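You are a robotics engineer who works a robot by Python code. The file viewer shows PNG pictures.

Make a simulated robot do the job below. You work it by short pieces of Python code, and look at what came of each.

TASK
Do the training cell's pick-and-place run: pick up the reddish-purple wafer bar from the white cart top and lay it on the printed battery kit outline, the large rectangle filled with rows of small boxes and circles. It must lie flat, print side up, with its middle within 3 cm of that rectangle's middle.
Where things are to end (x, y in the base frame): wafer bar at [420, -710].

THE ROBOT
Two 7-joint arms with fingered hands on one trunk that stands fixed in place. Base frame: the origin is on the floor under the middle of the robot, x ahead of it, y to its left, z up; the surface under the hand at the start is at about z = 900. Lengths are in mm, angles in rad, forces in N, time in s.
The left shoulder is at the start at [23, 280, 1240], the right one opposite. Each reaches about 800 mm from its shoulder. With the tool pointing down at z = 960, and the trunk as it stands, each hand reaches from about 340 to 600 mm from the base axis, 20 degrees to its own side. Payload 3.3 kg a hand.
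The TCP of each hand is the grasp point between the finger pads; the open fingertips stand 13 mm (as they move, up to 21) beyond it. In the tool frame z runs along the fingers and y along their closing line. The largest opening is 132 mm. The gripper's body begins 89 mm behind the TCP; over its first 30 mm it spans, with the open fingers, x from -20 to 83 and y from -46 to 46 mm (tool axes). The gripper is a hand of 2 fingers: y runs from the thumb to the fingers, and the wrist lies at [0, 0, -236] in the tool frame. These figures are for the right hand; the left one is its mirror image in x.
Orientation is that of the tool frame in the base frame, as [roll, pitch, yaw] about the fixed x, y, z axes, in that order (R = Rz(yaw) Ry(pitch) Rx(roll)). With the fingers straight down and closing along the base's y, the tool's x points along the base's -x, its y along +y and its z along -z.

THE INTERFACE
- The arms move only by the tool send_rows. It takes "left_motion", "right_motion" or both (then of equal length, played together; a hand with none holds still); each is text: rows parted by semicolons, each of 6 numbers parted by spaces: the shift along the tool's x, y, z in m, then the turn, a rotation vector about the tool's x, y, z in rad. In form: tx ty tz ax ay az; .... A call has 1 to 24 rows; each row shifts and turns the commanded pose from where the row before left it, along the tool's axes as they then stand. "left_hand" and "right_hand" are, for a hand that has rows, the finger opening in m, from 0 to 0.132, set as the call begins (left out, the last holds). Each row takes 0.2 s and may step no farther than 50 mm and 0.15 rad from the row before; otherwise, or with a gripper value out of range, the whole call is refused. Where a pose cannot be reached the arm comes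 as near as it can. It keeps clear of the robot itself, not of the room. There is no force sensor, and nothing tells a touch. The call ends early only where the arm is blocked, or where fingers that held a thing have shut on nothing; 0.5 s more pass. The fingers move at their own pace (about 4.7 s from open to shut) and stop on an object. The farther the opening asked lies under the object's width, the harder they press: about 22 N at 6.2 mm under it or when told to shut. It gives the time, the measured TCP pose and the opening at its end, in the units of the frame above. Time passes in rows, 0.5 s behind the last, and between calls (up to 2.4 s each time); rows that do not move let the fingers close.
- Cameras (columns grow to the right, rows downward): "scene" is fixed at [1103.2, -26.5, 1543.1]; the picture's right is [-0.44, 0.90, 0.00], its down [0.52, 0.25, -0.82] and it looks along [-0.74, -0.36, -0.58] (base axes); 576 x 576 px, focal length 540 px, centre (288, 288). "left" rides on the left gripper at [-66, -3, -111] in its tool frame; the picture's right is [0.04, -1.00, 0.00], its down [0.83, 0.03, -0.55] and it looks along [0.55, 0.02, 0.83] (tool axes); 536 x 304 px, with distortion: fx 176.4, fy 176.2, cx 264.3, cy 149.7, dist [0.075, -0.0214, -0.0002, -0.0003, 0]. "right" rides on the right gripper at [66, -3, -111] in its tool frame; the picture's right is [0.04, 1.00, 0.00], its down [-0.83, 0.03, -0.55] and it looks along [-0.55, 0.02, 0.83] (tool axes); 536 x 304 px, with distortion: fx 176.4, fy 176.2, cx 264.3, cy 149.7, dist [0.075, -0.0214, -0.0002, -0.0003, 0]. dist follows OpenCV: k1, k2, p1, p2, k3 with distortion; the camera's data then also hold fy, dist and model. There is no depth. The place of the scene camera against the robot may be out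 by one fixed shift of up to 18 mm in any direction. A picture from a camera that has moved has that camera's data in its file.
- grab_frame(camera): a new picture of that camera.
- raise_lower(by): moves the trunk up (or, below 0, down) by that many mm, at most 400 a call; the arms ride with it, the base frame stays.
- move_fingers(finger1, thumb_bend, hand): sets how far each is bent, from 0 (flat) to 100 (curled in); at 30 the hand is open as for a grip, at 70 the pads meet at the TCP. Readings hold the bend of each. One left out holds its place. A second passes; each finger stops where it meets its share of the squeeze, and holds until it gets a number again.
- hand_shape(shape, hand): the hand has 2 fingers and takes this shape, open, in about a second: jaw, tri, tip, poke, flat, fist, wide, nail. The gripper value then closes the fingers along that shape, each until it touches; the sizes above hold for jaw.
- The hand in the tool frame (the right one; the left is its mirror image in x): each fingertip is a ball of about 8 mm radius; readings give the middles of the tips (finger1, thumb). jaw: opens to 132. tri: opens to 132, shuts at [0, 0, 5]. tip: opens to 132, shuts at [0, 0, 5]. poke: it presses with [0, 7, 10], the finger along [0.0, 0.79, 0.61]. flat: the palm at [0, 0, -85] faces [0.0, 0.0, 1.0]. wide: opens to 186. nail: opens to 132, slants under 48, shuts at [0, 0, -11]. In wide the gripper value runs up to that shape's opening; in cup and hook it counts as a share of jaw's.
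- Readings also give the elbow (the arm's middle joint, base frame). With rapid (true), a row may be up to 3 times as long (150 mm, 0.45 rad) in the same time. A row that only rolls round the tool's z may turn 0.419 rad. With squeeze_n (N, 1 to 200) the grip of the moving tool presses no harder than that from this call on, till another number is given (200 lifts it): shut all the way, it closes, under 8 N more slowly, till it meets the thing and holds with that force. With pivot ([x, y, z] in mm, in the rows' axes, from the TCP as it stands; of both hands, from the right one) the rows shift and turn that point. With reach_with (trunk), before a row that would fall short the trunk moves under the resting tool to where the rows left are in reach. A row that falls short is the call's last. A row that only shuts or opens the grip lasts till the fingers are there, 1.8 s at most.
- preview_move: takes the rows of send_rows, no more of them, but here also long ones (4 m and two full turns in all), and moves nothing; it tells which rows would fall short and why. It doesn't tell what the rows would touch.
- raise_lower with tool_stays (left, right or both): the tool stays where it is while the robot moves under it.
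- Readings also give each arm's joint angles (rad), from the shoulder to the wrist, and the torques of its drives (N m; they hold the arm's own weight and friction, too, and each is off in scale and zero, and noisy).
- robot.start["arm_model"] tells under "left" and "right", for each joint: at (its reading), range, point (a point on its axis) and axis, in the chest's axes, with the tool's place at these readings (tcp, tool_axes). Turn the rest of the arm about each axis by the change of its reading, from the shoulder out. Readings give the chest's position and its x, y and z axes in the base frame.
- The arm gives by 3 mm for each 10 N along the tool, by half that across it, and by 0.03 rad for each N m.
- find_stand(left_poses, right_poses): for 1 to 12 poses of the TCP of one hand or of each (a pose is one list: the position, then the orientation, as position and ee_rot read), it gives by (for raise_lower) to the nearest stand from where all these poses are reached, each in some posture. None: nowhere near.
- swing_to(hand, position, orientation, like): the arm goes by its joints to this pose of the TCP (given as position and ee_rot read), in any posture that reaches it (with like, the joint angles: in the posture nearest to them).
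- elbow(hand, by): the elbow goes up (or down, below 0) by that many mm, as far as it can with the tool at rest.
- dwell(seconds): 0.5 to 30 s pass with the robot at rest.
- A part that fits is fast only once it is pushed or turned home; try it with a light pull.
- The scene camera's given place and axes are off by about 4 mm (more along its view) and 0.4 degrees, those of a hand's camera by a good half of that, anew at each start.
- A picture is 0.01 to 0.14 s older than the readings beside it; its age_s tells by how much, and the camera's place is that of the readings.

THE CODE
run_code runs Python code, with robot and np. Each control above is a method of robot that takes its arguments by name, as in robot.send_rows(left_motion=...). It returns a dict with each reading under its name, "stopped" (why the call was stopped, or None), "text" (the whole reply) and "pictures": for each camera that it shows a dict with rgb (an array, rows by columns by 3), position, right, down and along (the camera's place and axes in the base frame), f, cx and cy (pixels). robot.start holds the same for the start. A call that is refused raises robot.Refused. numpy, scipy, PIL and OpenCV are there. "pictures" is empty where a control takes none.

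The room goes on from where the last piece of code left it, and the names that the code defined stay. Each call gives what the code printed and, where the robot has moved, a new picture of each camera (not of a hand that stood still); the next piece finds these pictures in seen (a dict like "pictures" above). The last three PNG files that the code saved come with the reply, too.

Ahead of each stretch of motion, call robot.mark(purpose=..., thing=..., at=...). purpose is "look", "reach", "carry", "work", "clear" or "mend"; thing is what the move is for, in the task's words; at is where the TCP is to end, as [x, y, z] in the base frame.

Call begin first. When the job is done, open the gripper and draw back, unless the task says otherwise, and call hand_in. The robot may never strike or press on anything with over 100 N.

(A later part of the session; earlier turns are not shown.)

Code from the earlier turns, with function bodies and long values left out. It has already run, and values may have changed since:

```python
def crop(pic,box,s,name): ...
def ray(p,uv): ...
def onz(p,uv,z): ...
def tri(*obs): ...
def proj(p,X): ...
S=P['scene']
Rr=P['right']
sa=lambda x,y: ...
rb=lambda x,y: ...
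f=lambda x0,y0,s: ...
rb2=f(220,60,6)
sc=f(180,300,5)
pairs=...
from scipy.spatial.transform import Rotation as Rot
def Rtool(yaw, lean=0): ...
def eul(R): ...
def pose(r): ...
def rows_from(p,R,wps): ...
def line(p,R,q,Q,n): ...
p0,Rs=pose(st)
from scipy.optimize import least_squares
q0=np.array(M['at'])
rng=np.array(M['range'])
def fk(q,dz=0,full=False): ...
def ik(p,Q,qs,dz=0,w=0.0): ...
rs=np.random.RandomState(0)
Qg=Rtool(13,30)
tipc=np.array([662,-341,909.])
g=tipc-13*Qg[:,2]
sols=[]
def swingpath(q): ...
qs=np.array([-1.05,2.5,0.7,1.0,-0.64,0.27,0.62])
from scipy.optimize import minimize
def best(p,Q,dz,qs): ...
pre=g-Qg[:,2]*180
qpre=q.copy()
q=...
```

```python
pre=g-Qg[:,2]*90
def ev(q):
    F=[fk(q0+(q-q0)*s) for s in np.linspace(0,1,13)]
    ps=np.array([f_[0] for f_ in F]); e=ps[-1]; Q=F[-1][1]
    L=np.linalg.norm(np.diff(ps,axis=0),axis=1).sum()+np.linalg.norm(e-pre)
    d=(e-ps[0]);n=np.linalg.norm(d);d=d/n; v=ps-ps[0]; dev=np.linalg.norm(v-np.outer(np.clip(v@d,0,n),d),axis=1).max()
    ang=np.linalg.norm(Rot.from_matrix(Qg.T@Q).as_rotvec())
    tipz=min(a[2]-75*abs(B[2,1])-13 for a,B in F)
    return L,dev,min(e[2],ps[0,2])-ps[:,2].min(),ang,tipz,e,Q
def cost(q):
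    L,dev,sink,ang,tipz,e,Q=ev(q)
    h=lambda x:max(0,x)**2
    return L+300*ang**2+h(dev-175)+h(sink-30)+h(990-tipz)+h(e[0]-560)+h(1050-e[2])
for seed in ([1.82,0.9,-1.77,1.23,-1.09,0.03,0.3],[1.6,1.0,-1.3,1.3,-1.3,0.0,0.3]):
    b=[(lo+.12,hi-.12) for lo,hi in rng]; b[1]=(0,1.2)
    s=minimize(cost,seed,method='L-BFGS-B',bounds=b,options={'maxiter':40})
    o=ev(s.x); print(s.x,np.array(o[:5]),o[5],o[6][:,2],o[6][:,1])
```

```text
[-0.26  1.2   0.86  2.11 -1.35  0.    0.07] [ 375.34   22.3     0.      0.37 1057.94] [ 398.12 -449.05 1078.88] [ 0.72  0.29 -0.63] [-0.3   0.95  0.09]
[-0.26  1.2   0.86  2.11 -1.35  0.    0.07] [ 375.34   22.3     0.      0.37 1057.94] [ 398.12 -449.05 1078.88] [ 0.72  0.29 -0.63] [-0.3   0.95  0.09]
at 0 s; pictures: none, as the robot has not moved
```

```python
cands=[]
for q3max in (0.9,0.3,-0.3,-0.8,-1.3):
    b=[(lo+.12,hi-.12) for lo,hi in rng]; b[1]=(0,1.25); b[2]=(-2.4,q3max)
    s=minimize(cost,[0.6-q3max*.8,1.0,q3max-.1,1.6,-1.3,0.0,0.1],method='L-BFGS-B',bounds=b,options={'maxiter':60})
    o=ev(s.x); print('\n',s.x,np.array(o[:5]),o[5],o[6][:,2],o[6][:,1],fk(s.x,0,True)[2][3].round()); cands.append(s.x)
    q=s.x.copy()
    for a,B in line(o[5],o[6],pre,Qg,6)+line(pre,Qg,g,Qg,3):
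        q,e=ik(a,B,q,0,0.02); print('   ',a.round(),q,round(e*100,1))
```

```text
[-0.26  1.25  0.86  2.1  -1.35  0.03  0.1 ] [ 372.03   21.61    0.2     0.35 1062.4 ] [ 397.65 -448.38 1084.16] [ 0.7   0.29 -0.65] [-0.3   0.95  0.1 ] [  22. -563. 1167.]
    [ 433. -432. 1070.] [-0.37  1.5   0.65  2.05 -1.03 -0.    0.21] 0.0
    [ 469. -416. 1056.] [-0.61  1.78  0.64  1.97 -0.77 -0.    0.33] 0.0
    [ 505. -400. 1041.] [-0.79  2.    0.67  1.84 -0.66  0.01  0.43] 0.0
    [ 540. -385. 1027.] [-0.93  2.19  0.72  1.68 -0.62  0.06  0.51] 0.0
    [ 576. -369. 1013.] [-1.05  2.37  0.75  1.47 -0.61  0.14  0.56] 0.0
    [ 612. -353.  998.] [-1.15  2.57  0.73  1.22 -0.6   0.26  0.6 ] 1.4
    [ 626. -349.  972.] [-1.15  2.57  0.63  1.27 -0.45  0.22  0.66] 21.7
    [ 641. -346.  946.] [-1.15  2.57  0.55  1.32 -0.35  0.18  0.7 ] 44.7
    [ 656. -342.  920.] [-1.15  2.57  0.49  1.35 -0.28  0.14  0.73] 69.6

 [ 0.09  1.25  0.3   1.93 -1.14 -0.09 -0.03] [ 421.06   72.69    0.      0.38 1030.16] [ 458.19 -441.83 1049.98] [ 0.72  0.29 -0.63] [-0.3   0.95  0.09] [  58. -559. 1159.]
    [ 484. -427. 1041.] [ 0.5   1.15 -0.02  1.84 -1.3  -0.22 -0.01] 0.0
    [ 509. -412. 1033.] [ 0.75  1.02 -0.2   1.71 -1.41 -0.34 -0.01] 0.0
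    [ 535. -397. 1024.] [ 0.92  0.92 -0.35  1.56 -1.47 -0.43 -0.02] 0.0
    [ 561. -382. 1015.] [ 1.08  0.82 -0.5   1.39 -1.47 -0.49 -0.05] 0.0
    [ 586. -367. 1007.] [ 1.2   0.7  -0.6   1.17 -1.45 -0.56 -0.12] 0.0
    [ 612. -353.  998.] [ 1.32  0.56 -0.7   0.88 -1.39 -0.59 -0.24] 0.0
    [ 626. -349.  972.] [ 1.31  0.52 -0.75  0.76 -1.26 -0.57 -0.35] 0.0
    [ 641. -346.  946.] [ 1.32  0.45 -0.79  0.58 -1.13 -0.52 -0.49] 0.0
    [ 656. -342.  920.] [ 1.34  0.32 -0.65  0.24 -0.94 -0.54 -0.82] 0.2

 [ 0.64  1.25 -0.3   1.81 -1.1  -0.11  0.02] [ 513.54  133.6     4.94    0.36 1021.93] [ 498.82 -414.34 1049.89] [ 0.7   0.31 -0.65] [-0.32  0.94  0.12] [ 105. -553. 1176.]
    [ 518. -404. 1041.] [ 0.83  1.13 -0.4   1.71 -1.23 -0.21  0.01] 0.0
    [ 536. -394. 1033.] [ 0.96  1.02 -0.49  1.6  -1.32 -0.3  -0.  ] 0.0
    [ 555. -383. 1024.] [ 1.07  0.91 -0.58  1.47 -1.37 -0.37 -0.02] 0.0
    [ 574. -373. 1015.] [ 1.17  0.81 -0.66  1.32 -1.4  -0.44 -0.05] 0.0
    [ 593. -363. 1007.] [ 1.26  0.7  -0.73  1.13 -1.39 -0.49 -0.11] 0.0
    [ 612. -353.  998.] [ 1.35  0.59 -0.81  0.9  -1.36 -0.51 -0.19] 0.0
    [ 626. -349.  972.] [ 1.34  0.53 -0.86  0.77 -1.24 -0.49 -0.3 ] 0.0
    [ 641. -346.  946.] [ 1.35  0.46 -0.9   0.58 -1.13 -0.43 -0.42] 0.0
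    [ 656. -342.  920.] [ 1.36  0.31 -0.69  0.22 -0.95 -0.51 -0.81] 0.2

 [ 1.1   1.25 -0.8   1.72 -1.11 -0.05  0.09] [ 595.23  167.24   13.27    0.3  1007.28] [ 509.76 -402.45 1049.89] [ 0.63  0.32 -0.71] [-0.32  0.94  0.13] [ 131. -550. 1206.]
    [ 527. -394. 1041.] [ 1.17  1.15 -0.84  1.64 -1.18 -0.12  0.09] 0.0
    [ 544. -386. 1033.] [ 1.24  1.05 -0.89  1.54 -1.23 -0.18  0.07] 0.0
    [ 561. -378. 1024.] [ 1.29  0.95 -0.93  1.43 -1.27 -0.23  0.06] 0.0
    [ 578. -369. 1015.] [ 1.35  0.85 -0.99  1.3  -1.29 -0.28  0.03] 0.0
    [ 595. -361. 1007.] [ 1.4   0.75 -1.04  1.14 -1.29 -0.31 -0.01] 0.0
    [ 612. -353.  998.] [ 1.45  0.63 -1.1   0.95 -1.28 -0.32 -0.07] 0.0
    [ 626. -349.  972.] [ 1.43  0.57 -1.14  0.82 -1.19 -0.29 -0.15] 0.0
    [ 641. -346.  946.] [ 1.42  0.48 -1.19  0.62 -1.09 -0.23 -0.25] 0.0
    [ 656. -342.  920.] [ 1.48  0.3  -1.6   0.3  -0.94  0.14 -0.18] 0.3

 [ 2.85  1.25 -1.3   2.39  0.46  1.89 -2.88] [1198.4   149.71    0.      0.44 1170.59] [  27.08 -287.69 1261.57] [ 0.07  0.16 -0.98] [-0.26  0.96  0.14] [  53. -547. 1355.]
    [ 125. -299. 1218.] [ 1.89  0.28  0.11  2.51  0.01  2.01 -2.06] 54.4
    [ 222. -309. 1174.] [ 1.94  0.27  0.11  2.51  0.    2.01 -2.05] 162.1
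    [ 319. -320. 1130.] [ 1.99  0.28  0.11  2.51  0.    2.01 -2.05] 270.5
    [ 417. -331. 1086.] [ 2.03  0.29  0.1   2.51  0.    2.01 -2.06] 379.0
    [ 514. -342. 1042.] [ 2.07  0.3   0.1   2.51  0.    2.01 -2.07] 487.7
    [ 612. -353.  998.] [ 2.1   0.32  0.11  2.51  0.    2.01 -2.09] 596.4
    [ 626. -349.  972.] [ 2.09  0.32  0.11  2.51  0.    2.01 -2.09] 620.2
    [ 641. -346.  946.] [ 2.08  0.32  0.11  2.51  0.    2.01 -2.08] 644.4
    [ 656. -342.  920.] [ 2.07  0.32  0.12  2.51  0.    2.01 -2.09] 669.1
at 0 s; pictures: none, as the robot has not moved
```

```python
for pos in ([510,-385,1040],[520,-375,1030],[535,-372,1025],[550,-367,1025]):
  for lean in (32,36,40):
    for seed in ([1.15,1.1,-0.8,1.6,-1.25,-0.1,0.09],[1.45,1.1,-1.2,1.6,-1.2,-0.05,0.15]):
        q,e=ik(np.array(pos,float),Rtool(15,lean),np.array(seed),0,0.02); o=ev(q)
        print(pos,lean,q,round(e*100,1),np.array(o[:5]).round(1))
```

```text
[510, -385, 1040] 32 [ 1.37  1.02 -0.96  1.65 -1.47 -0.25  0.26] 0.0 [679.6 198.9  36.7   0.  972.5]
[510, -385, 1040] 32 [ 1.53  1.07 -1.22  1.68 -1.35 -0.17  0.3 ] 0.0 [693.6 202.8  40.7   0.  966.3]
[510, -385, 1040] 36 [ 1.25  1.07 -0.84  1.73 -1.41 -0.29  0.25] 0.0 [658.3 192.5  30.9   0.1 982.8]
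[510, -385, 1040] 36 [ 1.48  1.13 -1.2   1.76 -1.25 -0.2   0.3 ] 0.0 [682.2 200.1  35.2   0.1 974.5]
[510, -385, 1040] 40 [ 1.17  1.13 -0.81  1.81 -1.3  -0.3   0.24] 0.0 [640.2 187.   26.4   0.2 990.9]
[510, -385, 1040] 40 [ 1.42  1.19 -1.19  1.83 -1.15 -0.23  0.29] 0.0 [671.4 197.7  30.2   0.2 982.4]
[520, -375, 1030] 32 [ 1.33  0.97 -0.92  1.61 -1.47 -0.3   0.24] 0.0 [683.5 203.6  36.9   0.  962.4]
[520, -375, 1030] 32 [ 1.51  1.03 -1.23  1.64 -1.32 -0.2   0.29] 0.0 [698.2 207.5  41.4   0.  955.2]
[520, -375, 1030] 36 [ 1.24  1.03 -0.86  1.7  -1.38 -0.32  0.24] 0.0 [665.7 198.3  32.    0.1 971.4]
[520, -375, 1030] 36 [ 1.46  1.09 -1.21  1.73 -1.23 -0.23  0.29] 0.0 [687.1 205.   35.9   0.1 963.4]
[520, -375, 1030] 40 [ 1.16  1.08 -0.83  1.78 -1.28 -0.34  0.22] 0.0 [648.2 193.1  27.6   0.2 979.4]
[520, -375, 1030] 40 [ 1.4   1.15 -1.2   1.8  -1.12 -0.26  0.28] 0.0 [676.5 202.6  31.    0.2 971.2]
[535, -372, 1025] 32 [ 1.33  0.92 -0.92  1.52 -1.45 -0.32  0.19] 0.0 [689.8 209.7  39.2   0.  954.2]
[535, -372, 1025] 32 [ 1.51  0.98 -1.25  1.56 -1.29 -0.2   0.25] 0.0 [702.7 212.7  44.1   0.  946.4]
[535, -372, 1025] 36 [ 1.25  0.98 -0.88  1.62 -1.36 -0.34  0.19] 0.0 [672.1 204.4  33.9   0.1 963.2]
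[535, -372, 1025] 36 [ 1.46  1.04 -1.22  1.65 -1.21 -0.24  0.26] 0.0 [690.8 209.9  38.3   0.1 955. ]
[535, -372, 1025] 40 [ 1.17  1.04 -0.85  1.7  -1.26 -0.35  0.18] 0.0 [654.3 199.1  29.5   0.2 971.8]
[535, -372, 1025] 40 [ 1.4   1.1  -1.21  1.73 -1.1  -0.27  0.25] 0.0 [679.5 207.4  33.    0.2 963.1]
[550, -367, 1025] 32 [ 1.36  0.87 -0.95  1.44 -1.43 -0.33  0.14] 0.0 [698.8 215.3  44.6   0.  947.4]
[550, -367, 1025] 32 [ 1.53  0.93 -1.26  1.48 -1.28 -0.2   0.22] 0.0 [708.8 216.9  49.5   0.  939.5]
[550, -367, 1025] 36 [ 1.28  0.93 -0.91  1.54 -1.35 -0.35  0.15] 0.0 [680.6 209.8  38.    0.1 956.8]
[550, -367, 1025] 36 [ 1.47  0.99 -1.24  1.58 -1.2  -0.24  0.23] 0.0 [696.2 213.9  43.3   0.1 948.4]
[550, -367, 1025] 40 [ 1.2   0.99 -0.87  1.63 -1.25 -0.36  0.14] 0.0 [662.6 204.5  33.2   0.2 965.6]
[550, -367, 1025] 40 [ 1.41  1.05 -1.22  1.66 -1.1  -0.27  0.22] 0.0 [684.2 211.2  37.7   0.2 956.9]
at 0 s; pictures: none, as the robot has not moved
```

```python
e0=np.array([508,-388,1045.]); Q0=Rtool(15,37)
q,e=ik(e0,Q0,np.array([1.28,1.1,-0.9,1.75,-1.35,-0.28,0.25]),0,0.02); print(q,np.array(ev(q)[:5]))
robot.mark(purpose='reach',thing='wafer bar',at=e0.tolist())
try:
    r=robot.swing_to(hand='right',position=e0.tolist(),orientation=eul(Q0),like=q.tolist()); print(r['text'])
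except robot.Refused as ex: print('refused',ex)
```

```text
[ 1.28  1.11 -0.9   1.76 -1.37 -0.26  0.26] [657.02 190.85  30.67   0.13 987.8 ]
time_s: 3.6
left_position: [283.2, -19.3, 1110.0]
left_ee_rot: [3.139, -0.002, 3.14]
left_gripper_width: 132.1
left_shape: jaw
left_bend: [30.0, 30.0]
left_fingertips: [[0.0, 74.7, 5.2], [-0.2, -75.0, 5.7]]
left_joint angles: [2.22, -0.208, -1.55, 1.543, -1.463, 0.621, -1.349]
left_joint torques: [10.23, 4.28, 4.52, -2.44, -0.05, -0.07, -0.04]
left_elbow: [250.7, 195.3, 1403.9]
right_position: [508.6, -388.0, 1044.6]
right_ee_rot: [3.138, 0.644, -2.88]
right_gripper_width: 131.6
right_shape: jaw
right_bend: [30.0, 30.0]
right_fingertips: [[0.4, 74.4, 4.7], [-0.1, -74.5, 5.2]]
right_joint angles: [1.323, 1.121, -0.948, 1.787, -1.354, -0.248, 0.286]
right_joint torques: [15.02, 2.37, 7.65, 0.51, 0.46, -0.07, -0.05]
right_elbow: [169.5, -532.3, 1216.7]
trunk travel left (down, up): [-522.0, 239.0]
chest position: [8.0, -2.4, 1240.3]
chest axes: [[0.9998, 0.0001, -0.0185], [-0.0001, 1.0, 0.0023], [0.0185, -0.0023, 0.9998]]
at 4 s; pictures: scene, right
```

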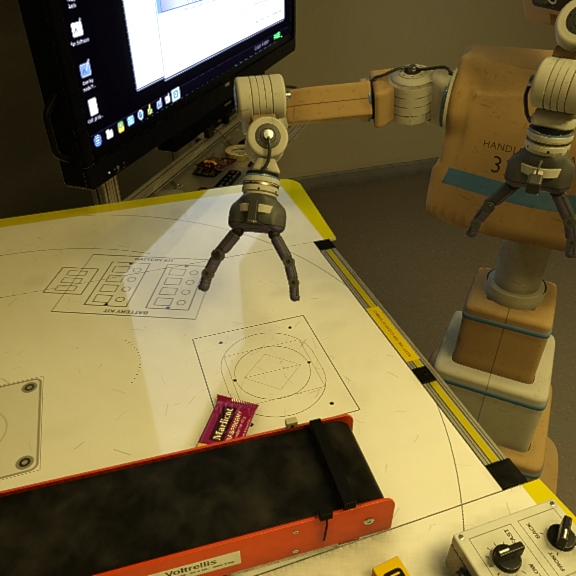

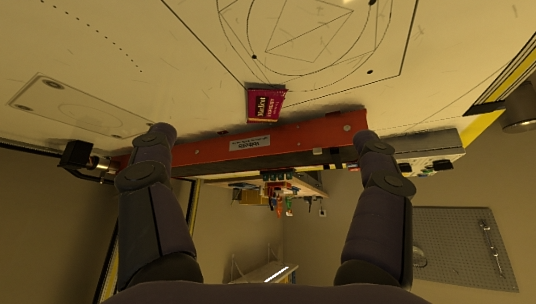

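```python
R1=seen['right'];S1=seen['scene']
crop(R1,(230,70,310,140),12,'a.png'); crop(R1,(220,0,420,170),5,'b.png'); crop(S1,(185,240,325,320),7,'c.png')
p,R=pose(r)
for t in r['right_fingertips']: print(proj(S1,p+R@t),proj(R1,p+R@t))
for lean in (28,30,32,34):
    Q=Rtool(13,lean); gg=tipc-13*Q[:,2]; pr=gg-70*Q[:,2]
    print(lean,robot.preview_move(right_motion=rows_from(p,R,line(p,R,pr,Q,5)+line(pr,Q,gg,Q,4)+line(gg,Q,gg+[-10,0,50],Q,2)))['text'])
```

```text
[[293.13 301.89]] [[360.59 142.4 ]]
[[201.53 291.96]] [[162.48 135.76]]
28 every row is in reach
right fingertips at the last pose, as now bent (base frame): [[631.0, -270.0, 967.0], [664.0, -415.0, 967.0]]
30 every row is in reach
right fingertips at the last pose, as now bent (base frame): [[631.0, -270.0, 966.0], [664.0, -414.0, 967.0]]
32 every row is in reach
right fingertips at the last pose, as now bent (base frame): [[631.0, -270.0, 966.0], [664.0, -415.0, 967.0]]
34 every row is in reach
right fingertips at the last pose, as now bent (base frame): [[631.0, -270.0, 966.0], [664.0, -415.0, 966.0]]
at 4 s; pictures: scene, a.png, b.png, c.png
```

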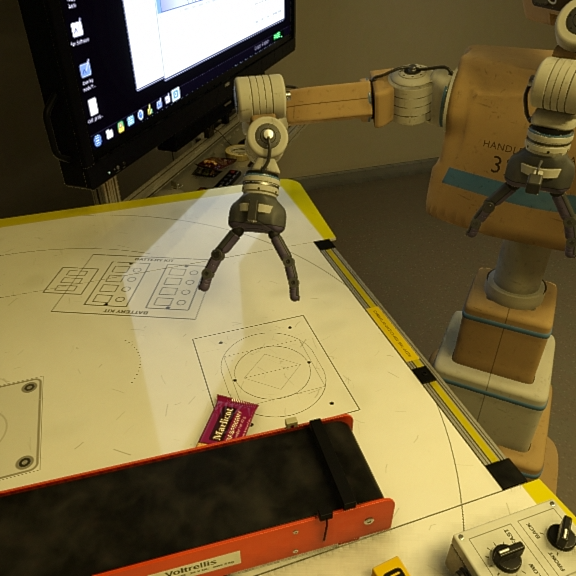

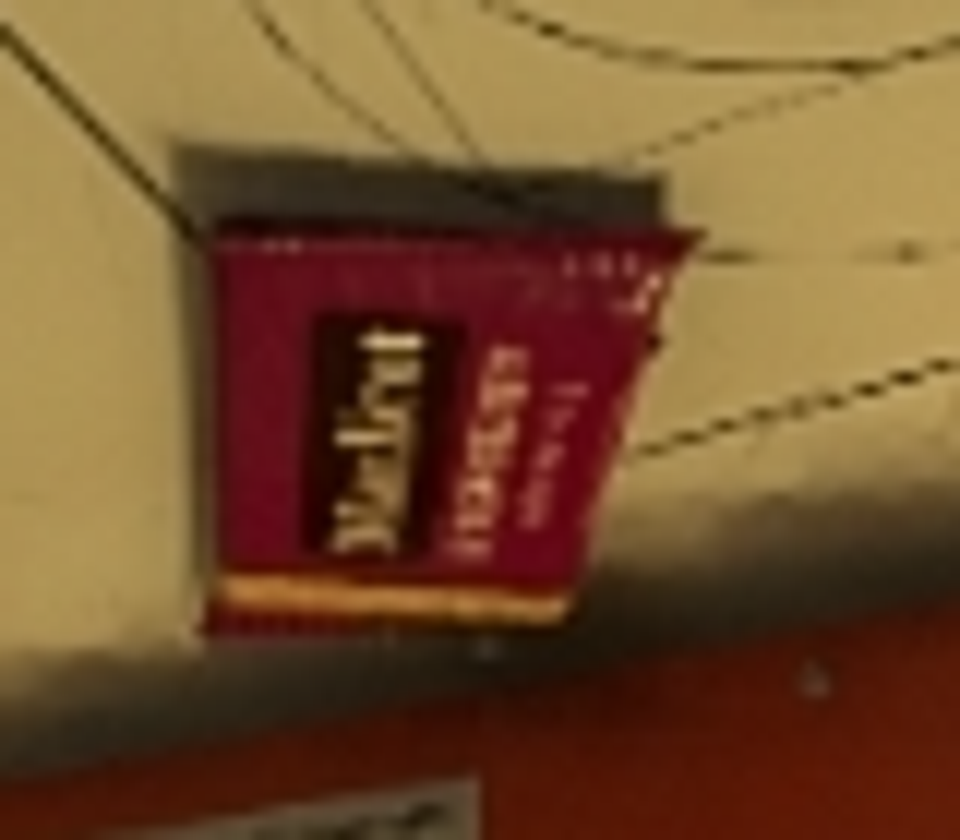

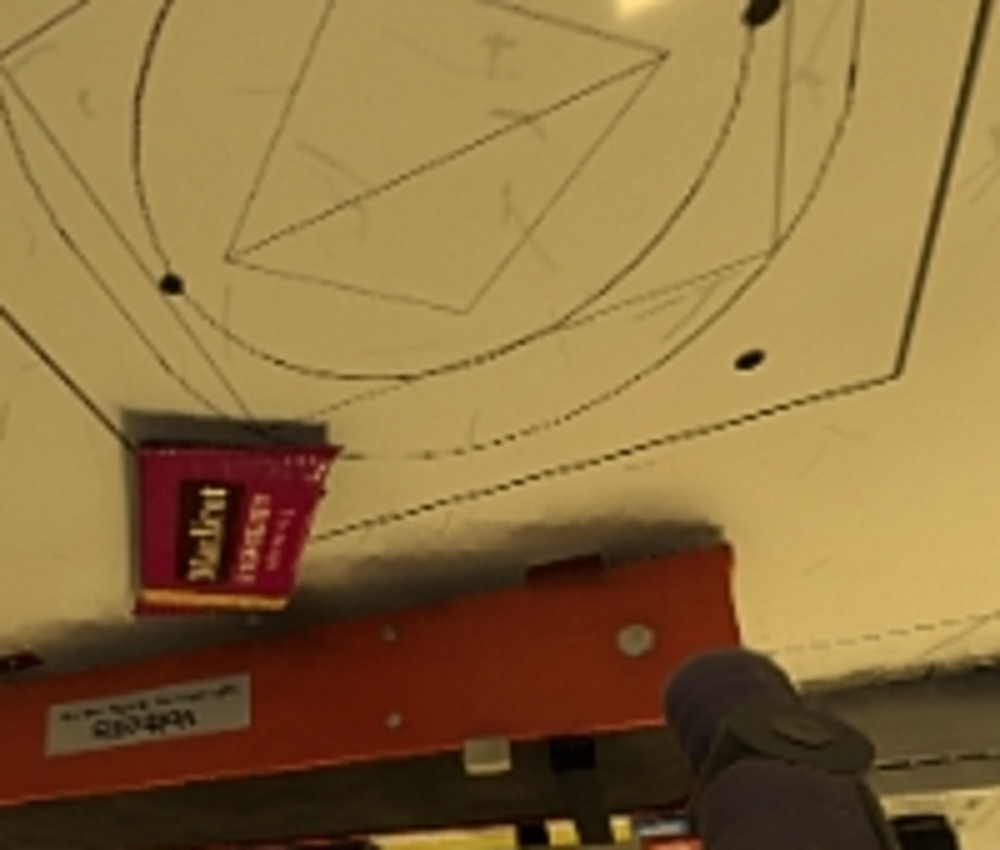

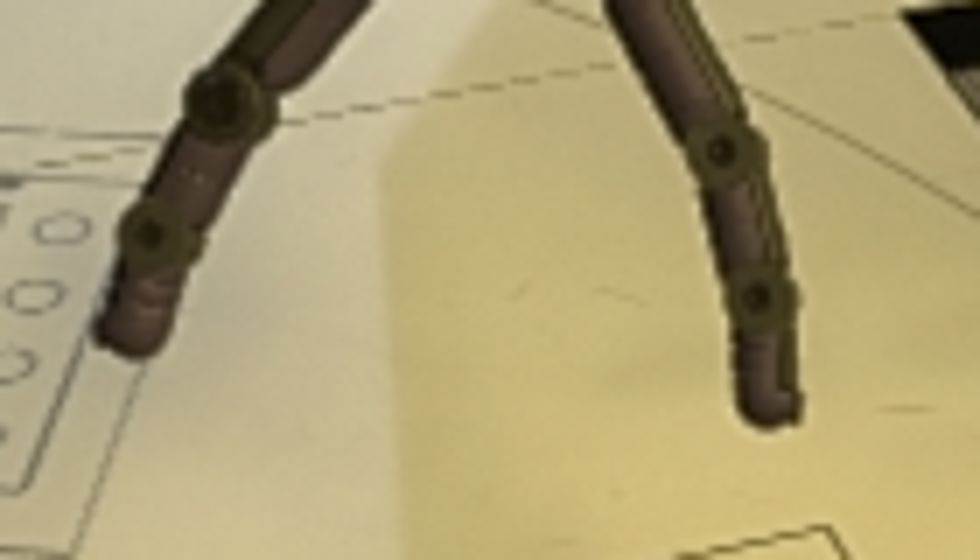

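```python
r1a=f(230,70,12); r1b=f(220,0,5); s1c=f(185,240,7)
views={'S':S,'R0':Rr,'R1':R1}
tab={k:{'S':a,'R0':b} for k,(a,b) in pairs.items() if k!='k2'}
tab['d3']['R1']=r1b(761,10); tab['d4']['R1']=r1b(171,284); tab['d5']['R1']=r1b(749,359)
tab['sq3']={'S':sc(899,547),'R1':r1b(900,376)}
tab['q1']={'S':sc(324,389),'R0':rb2(397,550),'R1':r1b(228,260)}
tab['q2']={'S':sc(505,447),'R0':rb2(546,549),'R1':r1b(466,313)}
tab['q3']={'S':sc(603,321),'R0':rb2(587,415),'R1':r1b(667,53)}
free={'c1':{'S':sa(380,197),'R0':rb(303,330),'R1':r1a(208,222)},'c2':{'S':sa(712,277),'R0':rb(538,283),'R1':r1a(708,230)},
'band':{'S':sa(228,580),'R0':rb(345,540),'R1':r1a(218,575)},
'l1':{'S':sa(437,287),'R0':rb(364,355),'R1':r1a(314,314)},'l2':{'S':sa(530,305),'R0':rb(443,346),'R1':r1a(466,320)},'l3':{'S':sa(310,558),'R0':rb(384,522),'R1':r1a(303,556)},
'c4':{'R0':rb(343,590),'R1':r1a(198,636)},'band2':{'R0':rb(552,522),'R1':r1a(572,598)},'sensor':{'S':sc(556,600),'R0':rb2(712,880),'R1':r1b(487,757)}}
known=[('S',p+R@r['right_fingertips'][0],s1c(768,398)),('S',p+R@r['right_fingertips'][1],s1c(137,325))]
def adj(pic,d):
    B=np.c_[pic['right'],pic['down'],pic['along']]; B2=B@Rot.from_rotvec(d[3:]).as_matrix()
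    o=dict(pic); o['position']=pic['position']+B@d[:3]; o['right'],o['down'],o['along']=B2.T; return o
def BA():
    tk=list(tab);fk_=list(free)
    x0=np.r_[np.zeros(12),900,np.concatenate([onz(views[list(tab[k])[0]],list(tab[k].values())[0],900)[:2] for k in tk]),np.concatenate([tri(*[(views[v],uv) for v,uv in free[k].items()])[0] for k in fk_])]
    def un(x):
        V={k:adj(v,x[:6] if k[0]=='S' else x[6:12]) for k,v in views.items()}
        T={k:np.r_[x[13+2*i:15+2*i],x[12]] for i,k in enumerate(tk)}; n=13+2*len(tk)
        return V,T,{k:x[n+3*i:n+3*i+3] for i,k in enumerate(fk_)}
    def res(x):
        V,T,F=un(x); o=[x[:3]/10,x[3:6]/.006,x[6:9]/2.2,x[9:12]/.004]
        for k in tk:
            for v,uv in tab[k].items(): o.append((proj(V[v],T[k])[0]-uv)/.4)
        for k in fk_:
            for v,uv in free[k].items(): o.append((proj(V[v],F[k])[0]-uv)/1.2)
        for v,X,uv in known: o.append((proj(V[v],X)[0]-uv)/.8)
        return np.concatenate(o)
    s=least_squares(res,x0,x_scale='jac'); C=np.linalg.inv(s.jac.T@s.jac)
    print('cost',s.cost,'cams',s.x[:3],s.x[3:6]*57.3,s.x[6:9],s.x[9:12]*57.3,'table z',s.x[12],'+-',C[12,12]**.5)
    return un(s.x)+(s.x,)
V,T,F,xb=BA()
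for k,v in F.items(): print(k,v)
print('kit',(T['k1']+T['k3'])/2,np.mean([T['kd%d'%i] for i in (1,2,3,4)],0),T['k4'])
```

```text
cost 7.491832571289375 cams [-1.46  8.6  -8.58] [ 0.   -0.03 -0.08] [-1.06  0.01 -0.47] [-0.2  -0.06 -0.05] table z 898.7821605065046 +- 1.7637691997657339
c1 [ 621.8  -386.3   911.37]
c2 [ 607.38 -320.79  906.3 ]
band [ 712.04 -364.1   908.77]
l1 [ 635.75 -366.72  909.53]
l2 [ 631.43 -346.77  909.41]
l3 [ 701.66 -352.73  909.28]
c4 [ 730.03 -364.39  912.22]
band2 [ 702.46 -302.68  907.54]
sensor [ 671.97 -233.86  980.74]
kit [ 415.35 -709.05  898.78] [ 409.02 -692.52  898.78] [ 566.45 -803.78  898.78]
at 4 s; pictures: none, as the robot has not moved
```

```python
def ease(p,R,q,Q,n):
    a=Rot.from_matrix(R.T@Q).as_rotvec(); u=np.arange(1,n+1)/n; ss=.35*u+.65*(3*u*u-2*u**3)
    return [(p+(np.array(q)-p)*s,R@Rot.from_rotvec(a*s).as_matrix()) for s in ss]
Qg=Rtool(12,30); tipc=np.array([667,-343,907.]); g=tipc-12.5*Qg[:,2]; pre=g-45*Qg[:,2]
p,R=pose(r); w=ease(p,R,pre,Qg,8)
pv=robot.preview_move(right_motion=rows_from(p,R,w+line(pre,Qg,g-[0,0,3],Qg,4)))['text']; print(pv,g,pre)
if pv.startswith('every'):
    robot.mark(purpose='reach',thing='wafer bar',at=g.round().tolist())
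    r=robot.send_rows(right_motion=rows_from(p,R,w),right_hand=0.084); print(r['text'])
```

```text
every row is in reach
right fingertips at the last pose, as now bent (base frame): [[648.0, -272.0, 911.0], [678.0, -417.0, 911.0]] [ 660.89 -344.3   917.83] [ 638.88 -348.98  956.8 ]
time_s: 6.3
left_position: [283.7, -19.2, 1110.0]
left_ee_rot: [3.139, -0.002, 3.14]
left_gripper_width: 132.1
left_shape: jaw
left_bend: [30.0, 30.0]
left_fingertips: [[0.0, 74.7, 5.2], [-0.2, -75.0, 5.7]]
left_joint angles: [2.224, -0.209, -1.548, 1.541, -1.463, 0.623, -1.349]
left_joint torques: [10.37, 4.31, 4.55, -2.54, -0.05, -0.11, -0.04]
left_elbow: [247.2, 191.5, 1409.9]
right_position: [638.8, -349.5, 958.2]
right_ee_rot: [-3.136, 0.526, -2.929]
right_gripper_width: 83.8
right_shape: jaw
right_bend: [45.0, 44.0]
right_fingertips: [[-0.9, 48.5, 4.4], [0.4, -51.4, 4.9]]
right_joint angles: [1.454, 0.539, -1.25, 0.768, -1.119, -0.236, -0.127]
right_joint torques: [21.35, 0.83, 5.44, 2.04, 0.42, -0.03, 0.0]
right_elbow: [288.2, -407.2, 1215.4]
right joints allow a turn about the tool's z of: [6.283, -3.665]
trunk travel left (down, up): [-522.0, 239.0]
chest position: [8.3, -2.7, 1239.8]
chest axes: [[0.9998, 0.0001, -0.0194], [0.0, 1.0, 0.0019], [0.0194, -0.0018, 0.9998]]
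at 6 s; pictures: scene, right
```

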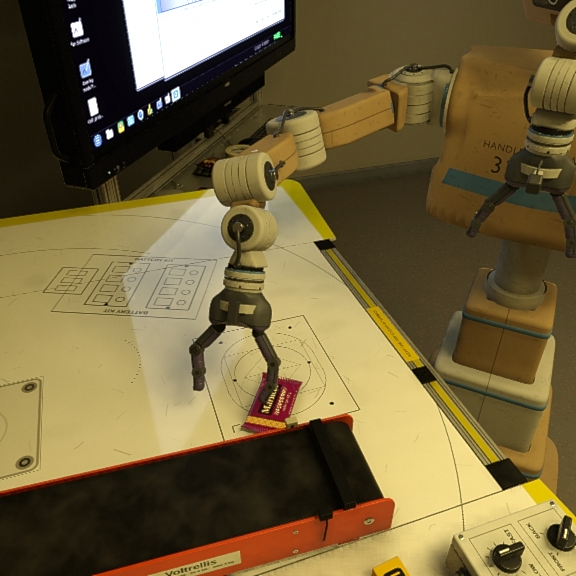

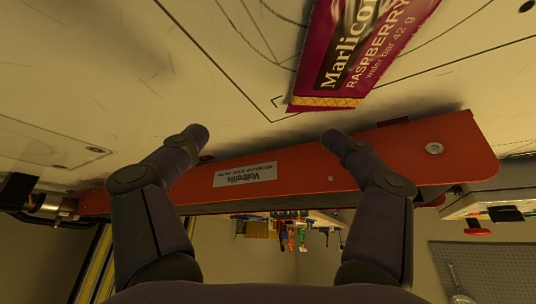

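```python
R2=seen['right'];S2=seen['scene']
a=robot.grab_frame(camera='right'); b=robot.grab_frame(camera='scene'); print(a.get('time_s'),b.get('time_s'))
R2b=a['pictures']['right'];S2b=b['pictures']['scene']
def barmask(pic):
    c=pic['rgb'].astype(int); return (c[...,0]>70)&(c[...,1]<.35*c[...,0])&(c[...,2]>c[...,1]+6)
for nm,pic,box in (('R2',R2,(270,0,460,120)),('R2b',R2b,(270,0,460,120)),('S2',S2,(230,360,320,440)),('S2b',S2b,(230,360,320,440))):
    m=barmask(pic)[box[1]:box[3],box[0]:box[2]]; ys,xs=np.nonzero(m); print(nm,len(xs),xs.mean(),ys.mean())
crop(S2b,(225,355,325,445),10,'a.png'); crop(R2b,(250,0,460,140),5,'b.png'); crop(R2b,(0,0,536,304),2,'c.png')
```

```text
None None
R2 1401 50.71377587437544 59.899357601713064
R2b 1144 52.23951048951049 59.89510489510489
S2 496 44.69959677419355 44.752016129032256
S2b 493 44.894523326572006 44.46855983772819
at 6 s; pictures: a.png, b.png, c.png
```

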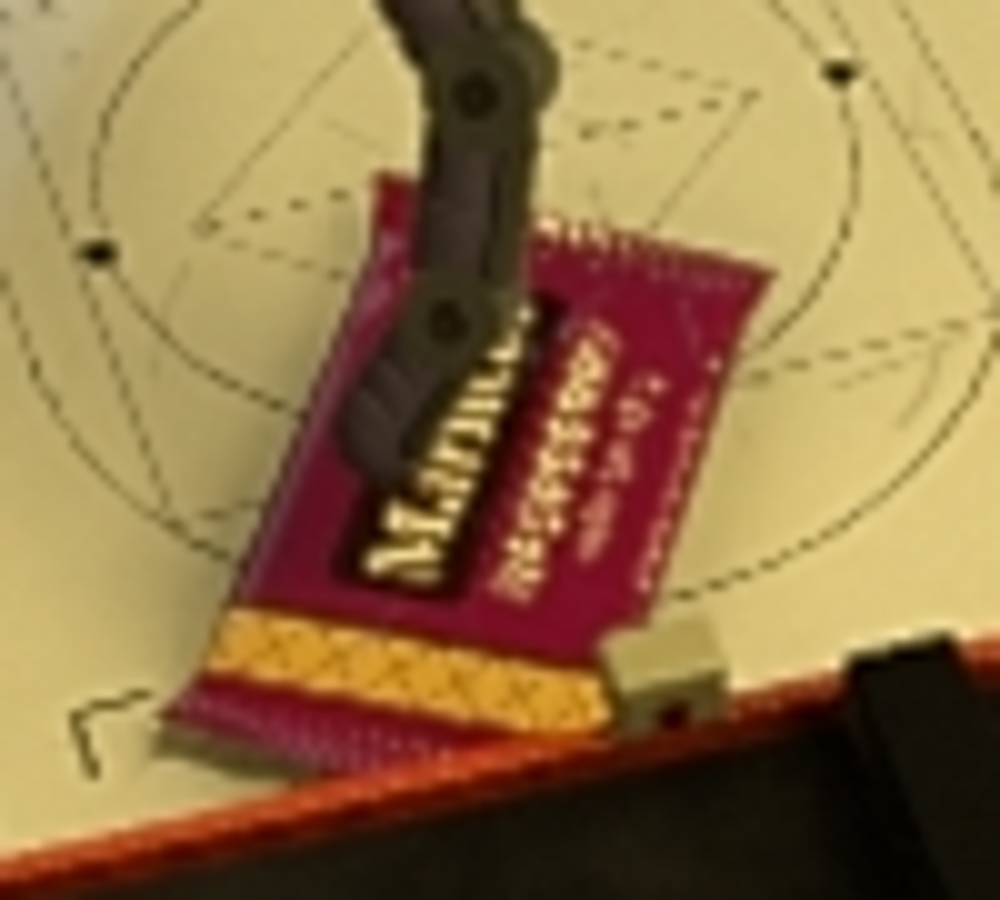

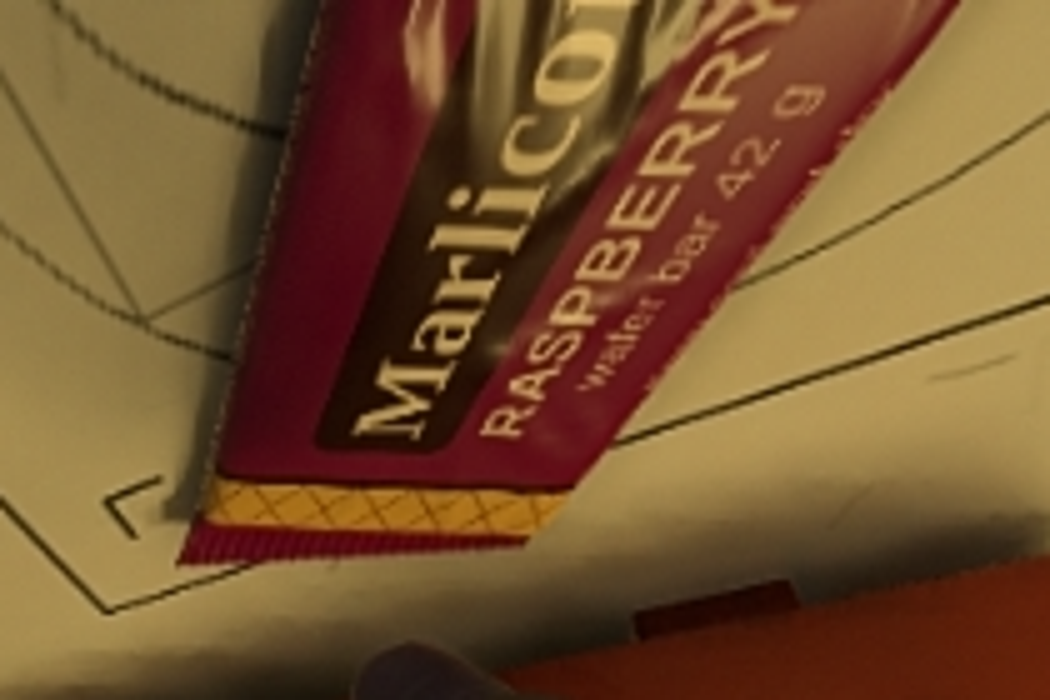

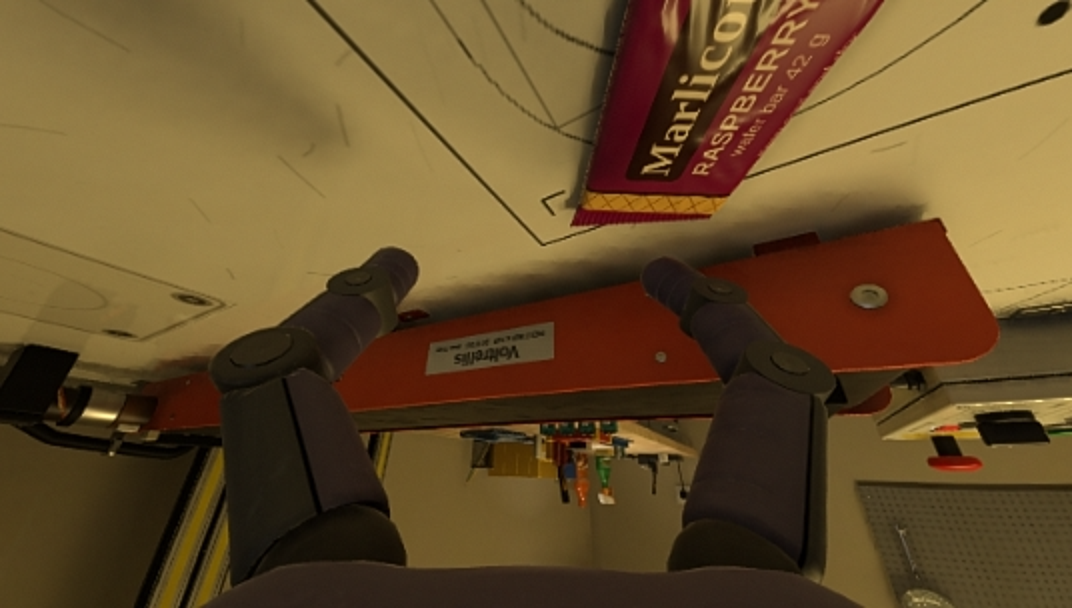

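```python
s2=f(225,355,10); r2=f(250,0,5); r2c=f(0,0,2)
views['S2']=S2b; views['R2']=R2b
tab['d5']['R2']=r2c(1054,13)
tab['m1']={'S2':s2(75,717),'R2':r2(107,501)}; tab['m2']={'S2':s2(150,693),'R2':r2(161,479)}; tab['m3']={'S2':s2(96,777),'R2':r2(135,539)}
tab['m4']={'S2':s2(178,525),'R2':r2(143,320)}
free['n_c4']={'S2':s2(160,718),'R2':r2(176,567)}
free['n_band']={'S2':s2(228,606),'R2':r2(214,476)}
free['n_bandb']={'S2':s2(200,670),'R2':r2(203,522)}
free['n_l3']={'S2':s2(328,580),'R2':r2(310,450)}
free['n_l4']={'S2':s2(455,605),'R2':r2(445,453)}
free['n_M']={'S2':s2(367,573),'R2':r2(353,434)}
free['n_M2']={'S2':s2(437,586),'R2':r2(422,437)}
free['n_R']={'S2':s2(510,598),'R2':r2(499,435)}
V,T,F,xb=BA()
for k,v in F.items(): print(k,v)
zt=xb[12]
print('c1',onz(V['S2'],s2(377,172),F['c1'][2]),'c2',onz(V['S2'],s2(778,270),F['c2'][2]))
for z in (zt+6,zt+10):
    print('left edge',[onz(V['R2'],r2(*u),z) for u in [(322,0),(262,240),(212,460)]])
    print('right edge',[onz(V['R2'],r2(*u),z) for u in [(965,0),(735,290),(575,487)]])
```

```text
cost 11.588289888404661 cams [ -3.22   6.84 -11.53] [-0.12  0.09 -0.02] [-0.59 -1.54 -0.7 ] [-0.29 -0.16 -0.03] table z 897.4835702106377 +- 0.998387937994548
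c1 [ 621.82 -386.71  910.16]
c2 [ 607.38 -321.03  905.06]
band [ 712.48 -364.73  907.66]
l1 [ 635.83 -367.13  908.33]
l2 [ 631.5  -347.13  908.2 ]
l3 [ 702.06 -353.31  908.15]
c4 [ 731.   -364.56  910.62]
band2 [ 702.94 -302.73  906.18]
sensor [ 672.07 -234.12  979.73]
n_c4 [ 660.93 -324.56  908.02]
n_band [ 636.68 -326.48  906.96]
n_bandb [ 648.93 -323.84  906.46]
n_l3 [ 626.08 -314.07  908.09]
n_l4 [ 621.2  -292.89  908.29]
n_M [ 621.6  -308.97  907.72]
n_M2 [ 619.33 -298.02  907.88]
n_R [ 616.13 -286.51  907.79]
c1 [ 545.72 -347.88  910.16] c2 [ 532.44 -280.35  905.06]
left edge [array([ 572.32, -340.79,  903.48]), array([ 597.9 , -335.7 ,  903.48]), array([ 636.71, -327.1 ,  903.48])]
right edge [array([ 556.85, -275.83,  903.48]), array([ 589.37, -269.25,  903.48]), array([ 626.89, -262.06,  903.48])]
left edge [array([ 570.74, -342.02,  907.48]), array([ 595.44, -337.1 ,  907.48]), array([ 632.92, -328.79,  907.48])]
right edge [array([ 555.8 , -279.29,  907.48]), array([ 587.21, -272.94,  907.48]), array([ 623.43, -265.99,  907.48])]
at 6 s; pictures: none, as the robot has not moved
```

```python
def bez(ctrl,R,Q,n,rot_end=1.0,rot_start=0.0):
    C=np.array(ctrl,float); from math import comb
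    m=len(C)-1; t=np.linspace(0,1,400)[:,None]; B=sum(comb(m,i)*t**i*(1-t)**(m-i)*C[i] for i in range(m+1))
    L=np.r_[0,np.cumsum(np.linalg.norm(np.diff(B,axis=0),axis=1))]; L/=L[-1]
    u=np.arange(1,n+1)/n; ss=.15*u+.85*(3*u*u-2*u**3); a=Rot.from_matrix(R.T@Q).as_rotvec()
    return [(np.array([np.interp(s,L,B[:,k]) for k in range(3)]),R@Rot.from_rotvec(a*np.clip((s-rot_start)/(rot_end-rot_start),0,1)).as_matrix()) for s in ss]
pc=np.array([638.6,-349.3,957.7]); Rc=Rot.from_matrix(np.array([Qg,pose(r)[1]])).mean().as_matrix()
Qg=Rtool(11.5,25); tipc=np.array([596,-302.5,906.5]); g=tipc-4.7*Qg[:,2]
w=bez([pc,[g[0],g[1],962],[g[0],g[1],955],g],Rc,Qg,10,rot_end=.7)
print(np.array([a for a,_ in w]))
Qp=Rtool(-40,25); pl=np.array([417,-709,906.5])-4.7*Qp[:,2]
w2=bez([g,g+[0,0,130],pl+[0,0,130],pl],Qg,Qp,14,.88,.1)
pv=robot.preview_move(right_motion=rows_from(pc,Rc,w+w2))['text']; print(pv)
if pv.startswith('every'):
    robot.mark(purpose='reach',thing='wafer bar',at=g.round().tolist())
    r=robot.send_rows(right_motion=rows_from(pc,Rc,w)); print(g,r['text'])
```

```text
[[ 635.89 -346.47  957.95]
 [ 630.32 -340.67  958.4 ]
 [ 622.6  -332.63  958.77]
 [ 613.45 -323.1   958.47]
 [ 603.78 -313.03  955.83]
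 [ 596.56 -305.51  946.68]
 [ 594.46 -303.32  933.88]
 [ 594.1  -302.94  922.74]
 [ 594.05 -302.9   914.69]
 [ 594.05 -302.9   910.76]]
every row is in reach
right fingertips at the last pose, as now bent (base frame): [[448.0, -672.0, 906.0], [383.0, -748.0, 906.0]]
[ 594.05 -302.9   910.76] time_s: 8.8
left_position: [283.3, -19.0, 1110.0]
left_ee_rot: [3.139, -0.002, 3.14]
left_gripper_width: 132.1
left_shape: jaw
left_bend: [30.0, 30.0]
left_fingertips: [[0.0, 74.7, 5.2], [-0.2, -75.0, 5.7]]
left_joint angles: [2.222, -0.211, -1.552, 1.538, -1.463, 0.623, -1.353]
left_joint torques: [9.92, 3.85, 4.15, -2.55, 0.01, -0.01, -0.13]
left_elbow: [247.2, 191.5, 1409.9]
right_position: [594.0, -301.6, 914.6]
right_ee_rot: [3.135, 0.439, -2.946]
right_gripper_width: 82.8
right_shape: jaw
right_bend: [45.0, 44.0]
right_fingertips: [[-0.9, 48.5, 4.4], [0.4, -51.4, 4.9]]
right_joint angles: [1.337, 0.548, -1.218, 1.025, -1.185, -0.372, 0.099]
right_joint torques: [15.82, -0.57, 3.18, 0.7, -0.03, 0.06, -0.04]
right_elbow: [280.0, -412.2, 1183.3]
right joints allow a turn about the tool's z of: [6.283, -3.84]
trunk travel left (down, up): [-522.0, 239.0]
chest position: [7.4, -2.6, 1239.6]
chest axes: [[0.9998, 0.0, -0.0183], [0.0001, 1.0, 0.0014], [0.0183, -0.0014, 0.9998]]
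at 9 s; pictures: scene, right
```

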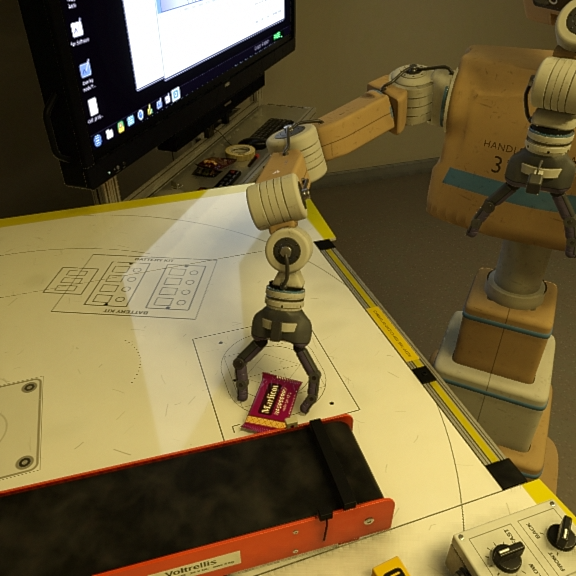

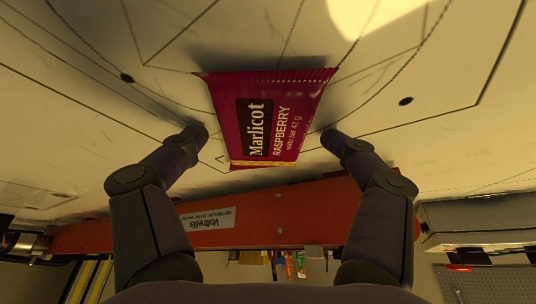

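```python
R3=seen['right'];S3=seen['scene']
crop(R3,(160,50,380,190),5,'a.png'); crop(S3,(220,345,335,445),9,'b.png')
A3=adj(R3,xb[6:12]); print(proj(A3,T['d4']),proj(A3,T['d5']),proj(A3,T['sq3']),proj(A3,F['n_l3']),proj(A3,F['n_l4']))
```

```text
[[129.51  74.93]] [[404.53  98.73]] [[475.84 102.33]] [[243.79 153.57]] [[267.96 154.17]]
at 9 s; pictures: a.png, b.png
```

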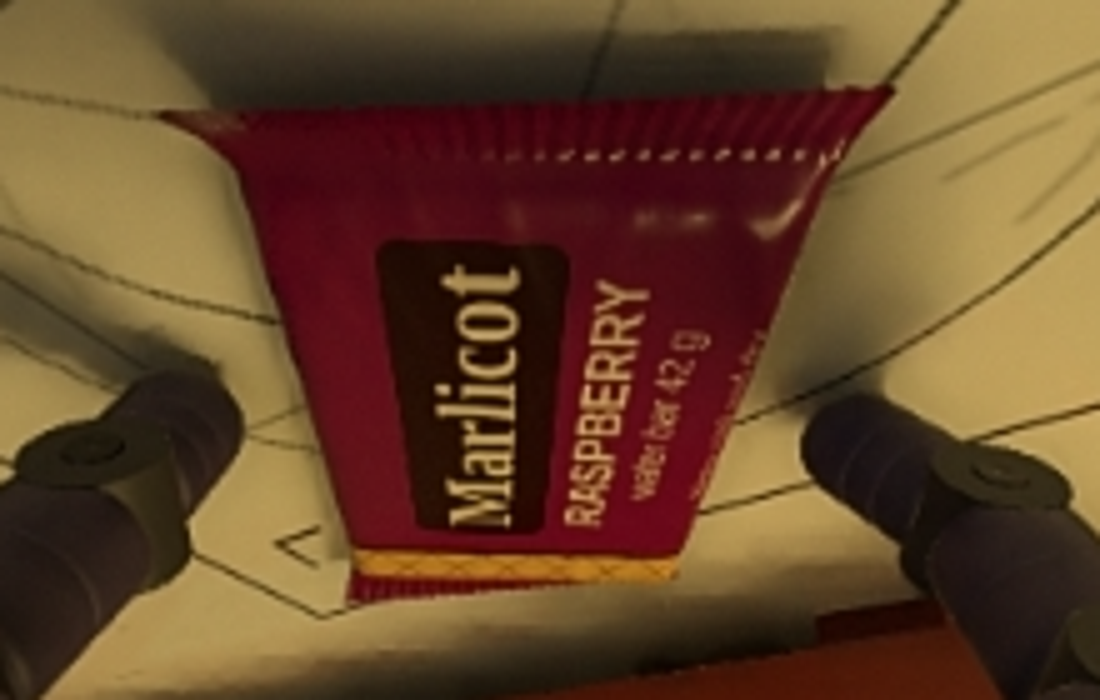

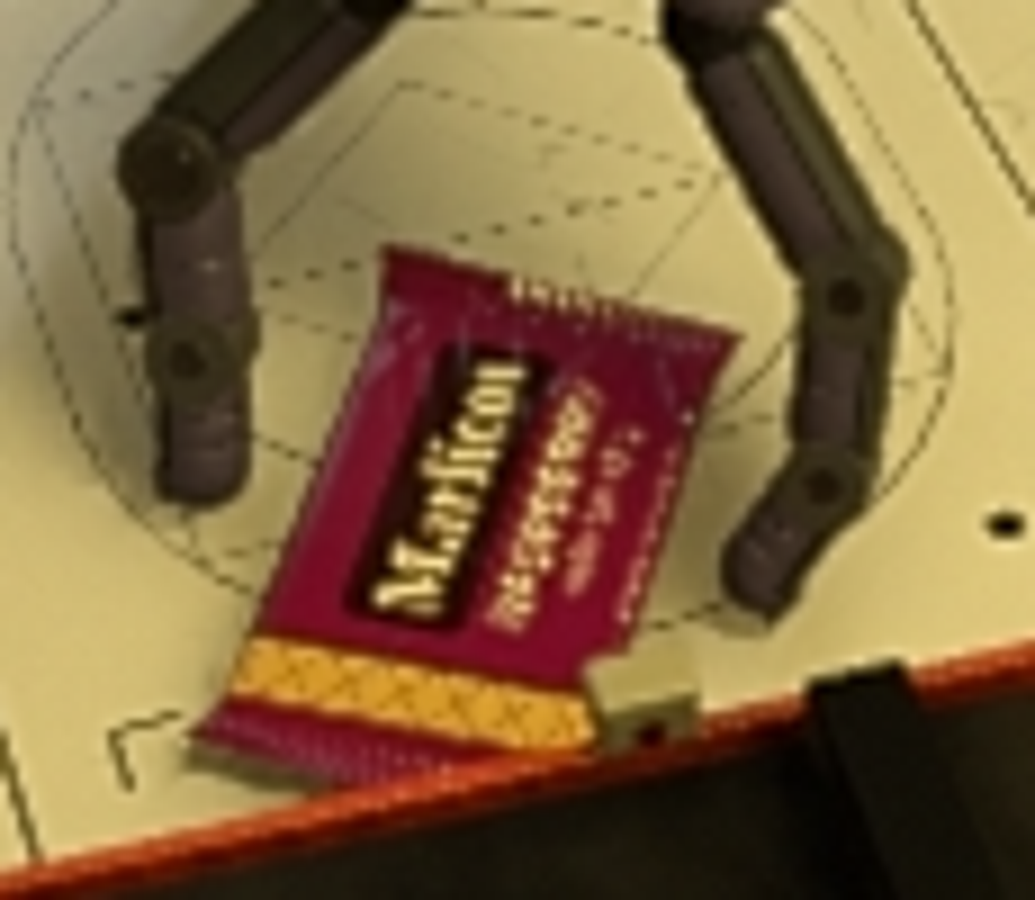

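```python
g1=g+[0,0,2.0]
robot.mark(purpose='reach',thing='wafer bar',at=g1.round().tolist())
r=robot.send_rows(right_motion=rows_from(g,Qg,[(g1,Qg)]*6),right_hand=0.0,squeeze_n=12)
def show(r): print({k:v for k,v in r.items() if k.startswith('right') or k in('stopped','time_s')})
show(r); print(r['text'][:300])
crop(r['pictures']['right'],(160,50,380,190),5,'a.png'); crop(r['pictures']['scene'],(220,345,335,445),9,'b.png')
```

```text
{'stopped': None, 'time_s': 10.5, 'right_position': [594.5, -301.8, 914.8], 'right_ee_rot': [3.139, 0.438, -2.944], 'right_gripper_width': 62.8, 'right_shape': 'jaw', 'right_bend': [54.0, 49.0], 'right_fingertips': [[-0.1, 34.6, 3.3], [0.1, -42.8, 4.4]], 'right_joint angles': [1.339, 0.548, -1.218, 1.023, -1.187, -0.372, 0.099], 'right_joint torques': [17.63, 0.34, 4.54, 1.95, -0.09, 0.36, 0.08], 'right_elbow': [280.0, -412.2, 1183.3], "right joints allow a turn about the tool's z of": [6.283, -3.84]}
time_s: 10.5
left_position: [283.5, -19.2, 1110.0]
left_ee_rot: [3.139, -0.002, 3.14]
left_gripper_width: 132.1
left_shape: jaw
left_bend: [30.0, 30.0]
left_fingertips: [[0.0, 74.7, 5.2], [-0.2, -75.0, 5.7]]
left_joint angles: [2.224, -0.211, -1.55, 1.536, -1.463, 0.623, -1.353]
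left_joint torques: 
Traceback (most recent call last):
  File "code21", line 7, in <module>
    crop(r['pictures']['right'],(160,50,380,190),5,'a.png'); crop(r['pictures']['scene'],(220,345,335,445),9,'b.png')
         ~~~~~~~~~~~~~^^^^^^^^^
KeyError: 'right'
at 10 s; pictures: scene, right
```

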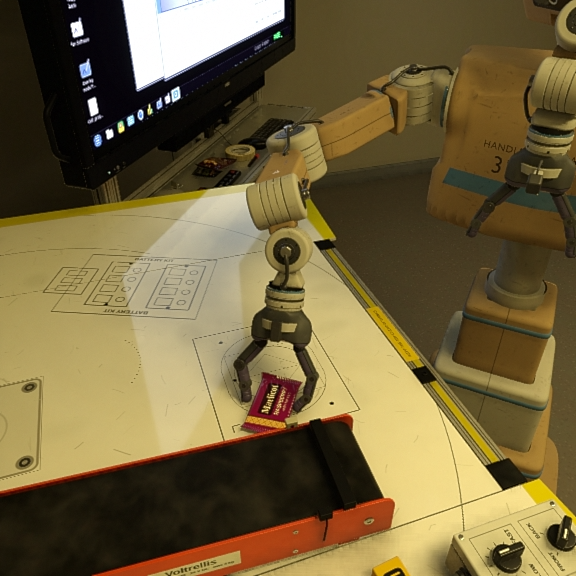

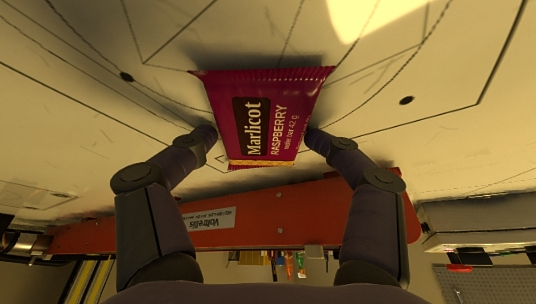

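```python
R4=seen['right'];S4=seen['scene']; rg=r
up=g1+[-4,-6,45]
robot.mark(purpose='carry',thing='wafer bar',at=[417,-709,915])
r=robot.send_rows(right_motion=rows_from(g1,Qg,bez([g1,g1+[0,0,30],up],Qg,Qg,5))); show(r)
```

```text
{'stopped': None, 'time_s': 12.1, 'right_position': [590.1, -309.5, 958.3], 'right_ee_rot': [3.14, 0.436, -2.942], 'right_gripper_width': 58.8, 'right_shape': 'jaw', 'right_bend': [54.0, 51.0], 'right_fingertips': [[-0.4, 34.0, 4.5], [-0.7, -41.4, 4.6]], 'right_joint angles': [1.417, 0.574, -1.183, 1.075, -1.314, -0.368, 0.157], 'right_joint torques': [21.56, -0.17, 6.26, 1.61, 0.42, -0.1, -0.04], 'right_elbow': [279.0, -414.7, 1208.3], "right joints allow a turn about the tool's z of": [2.967, -3.84]}
at 12 s; pictures: scene, right
```

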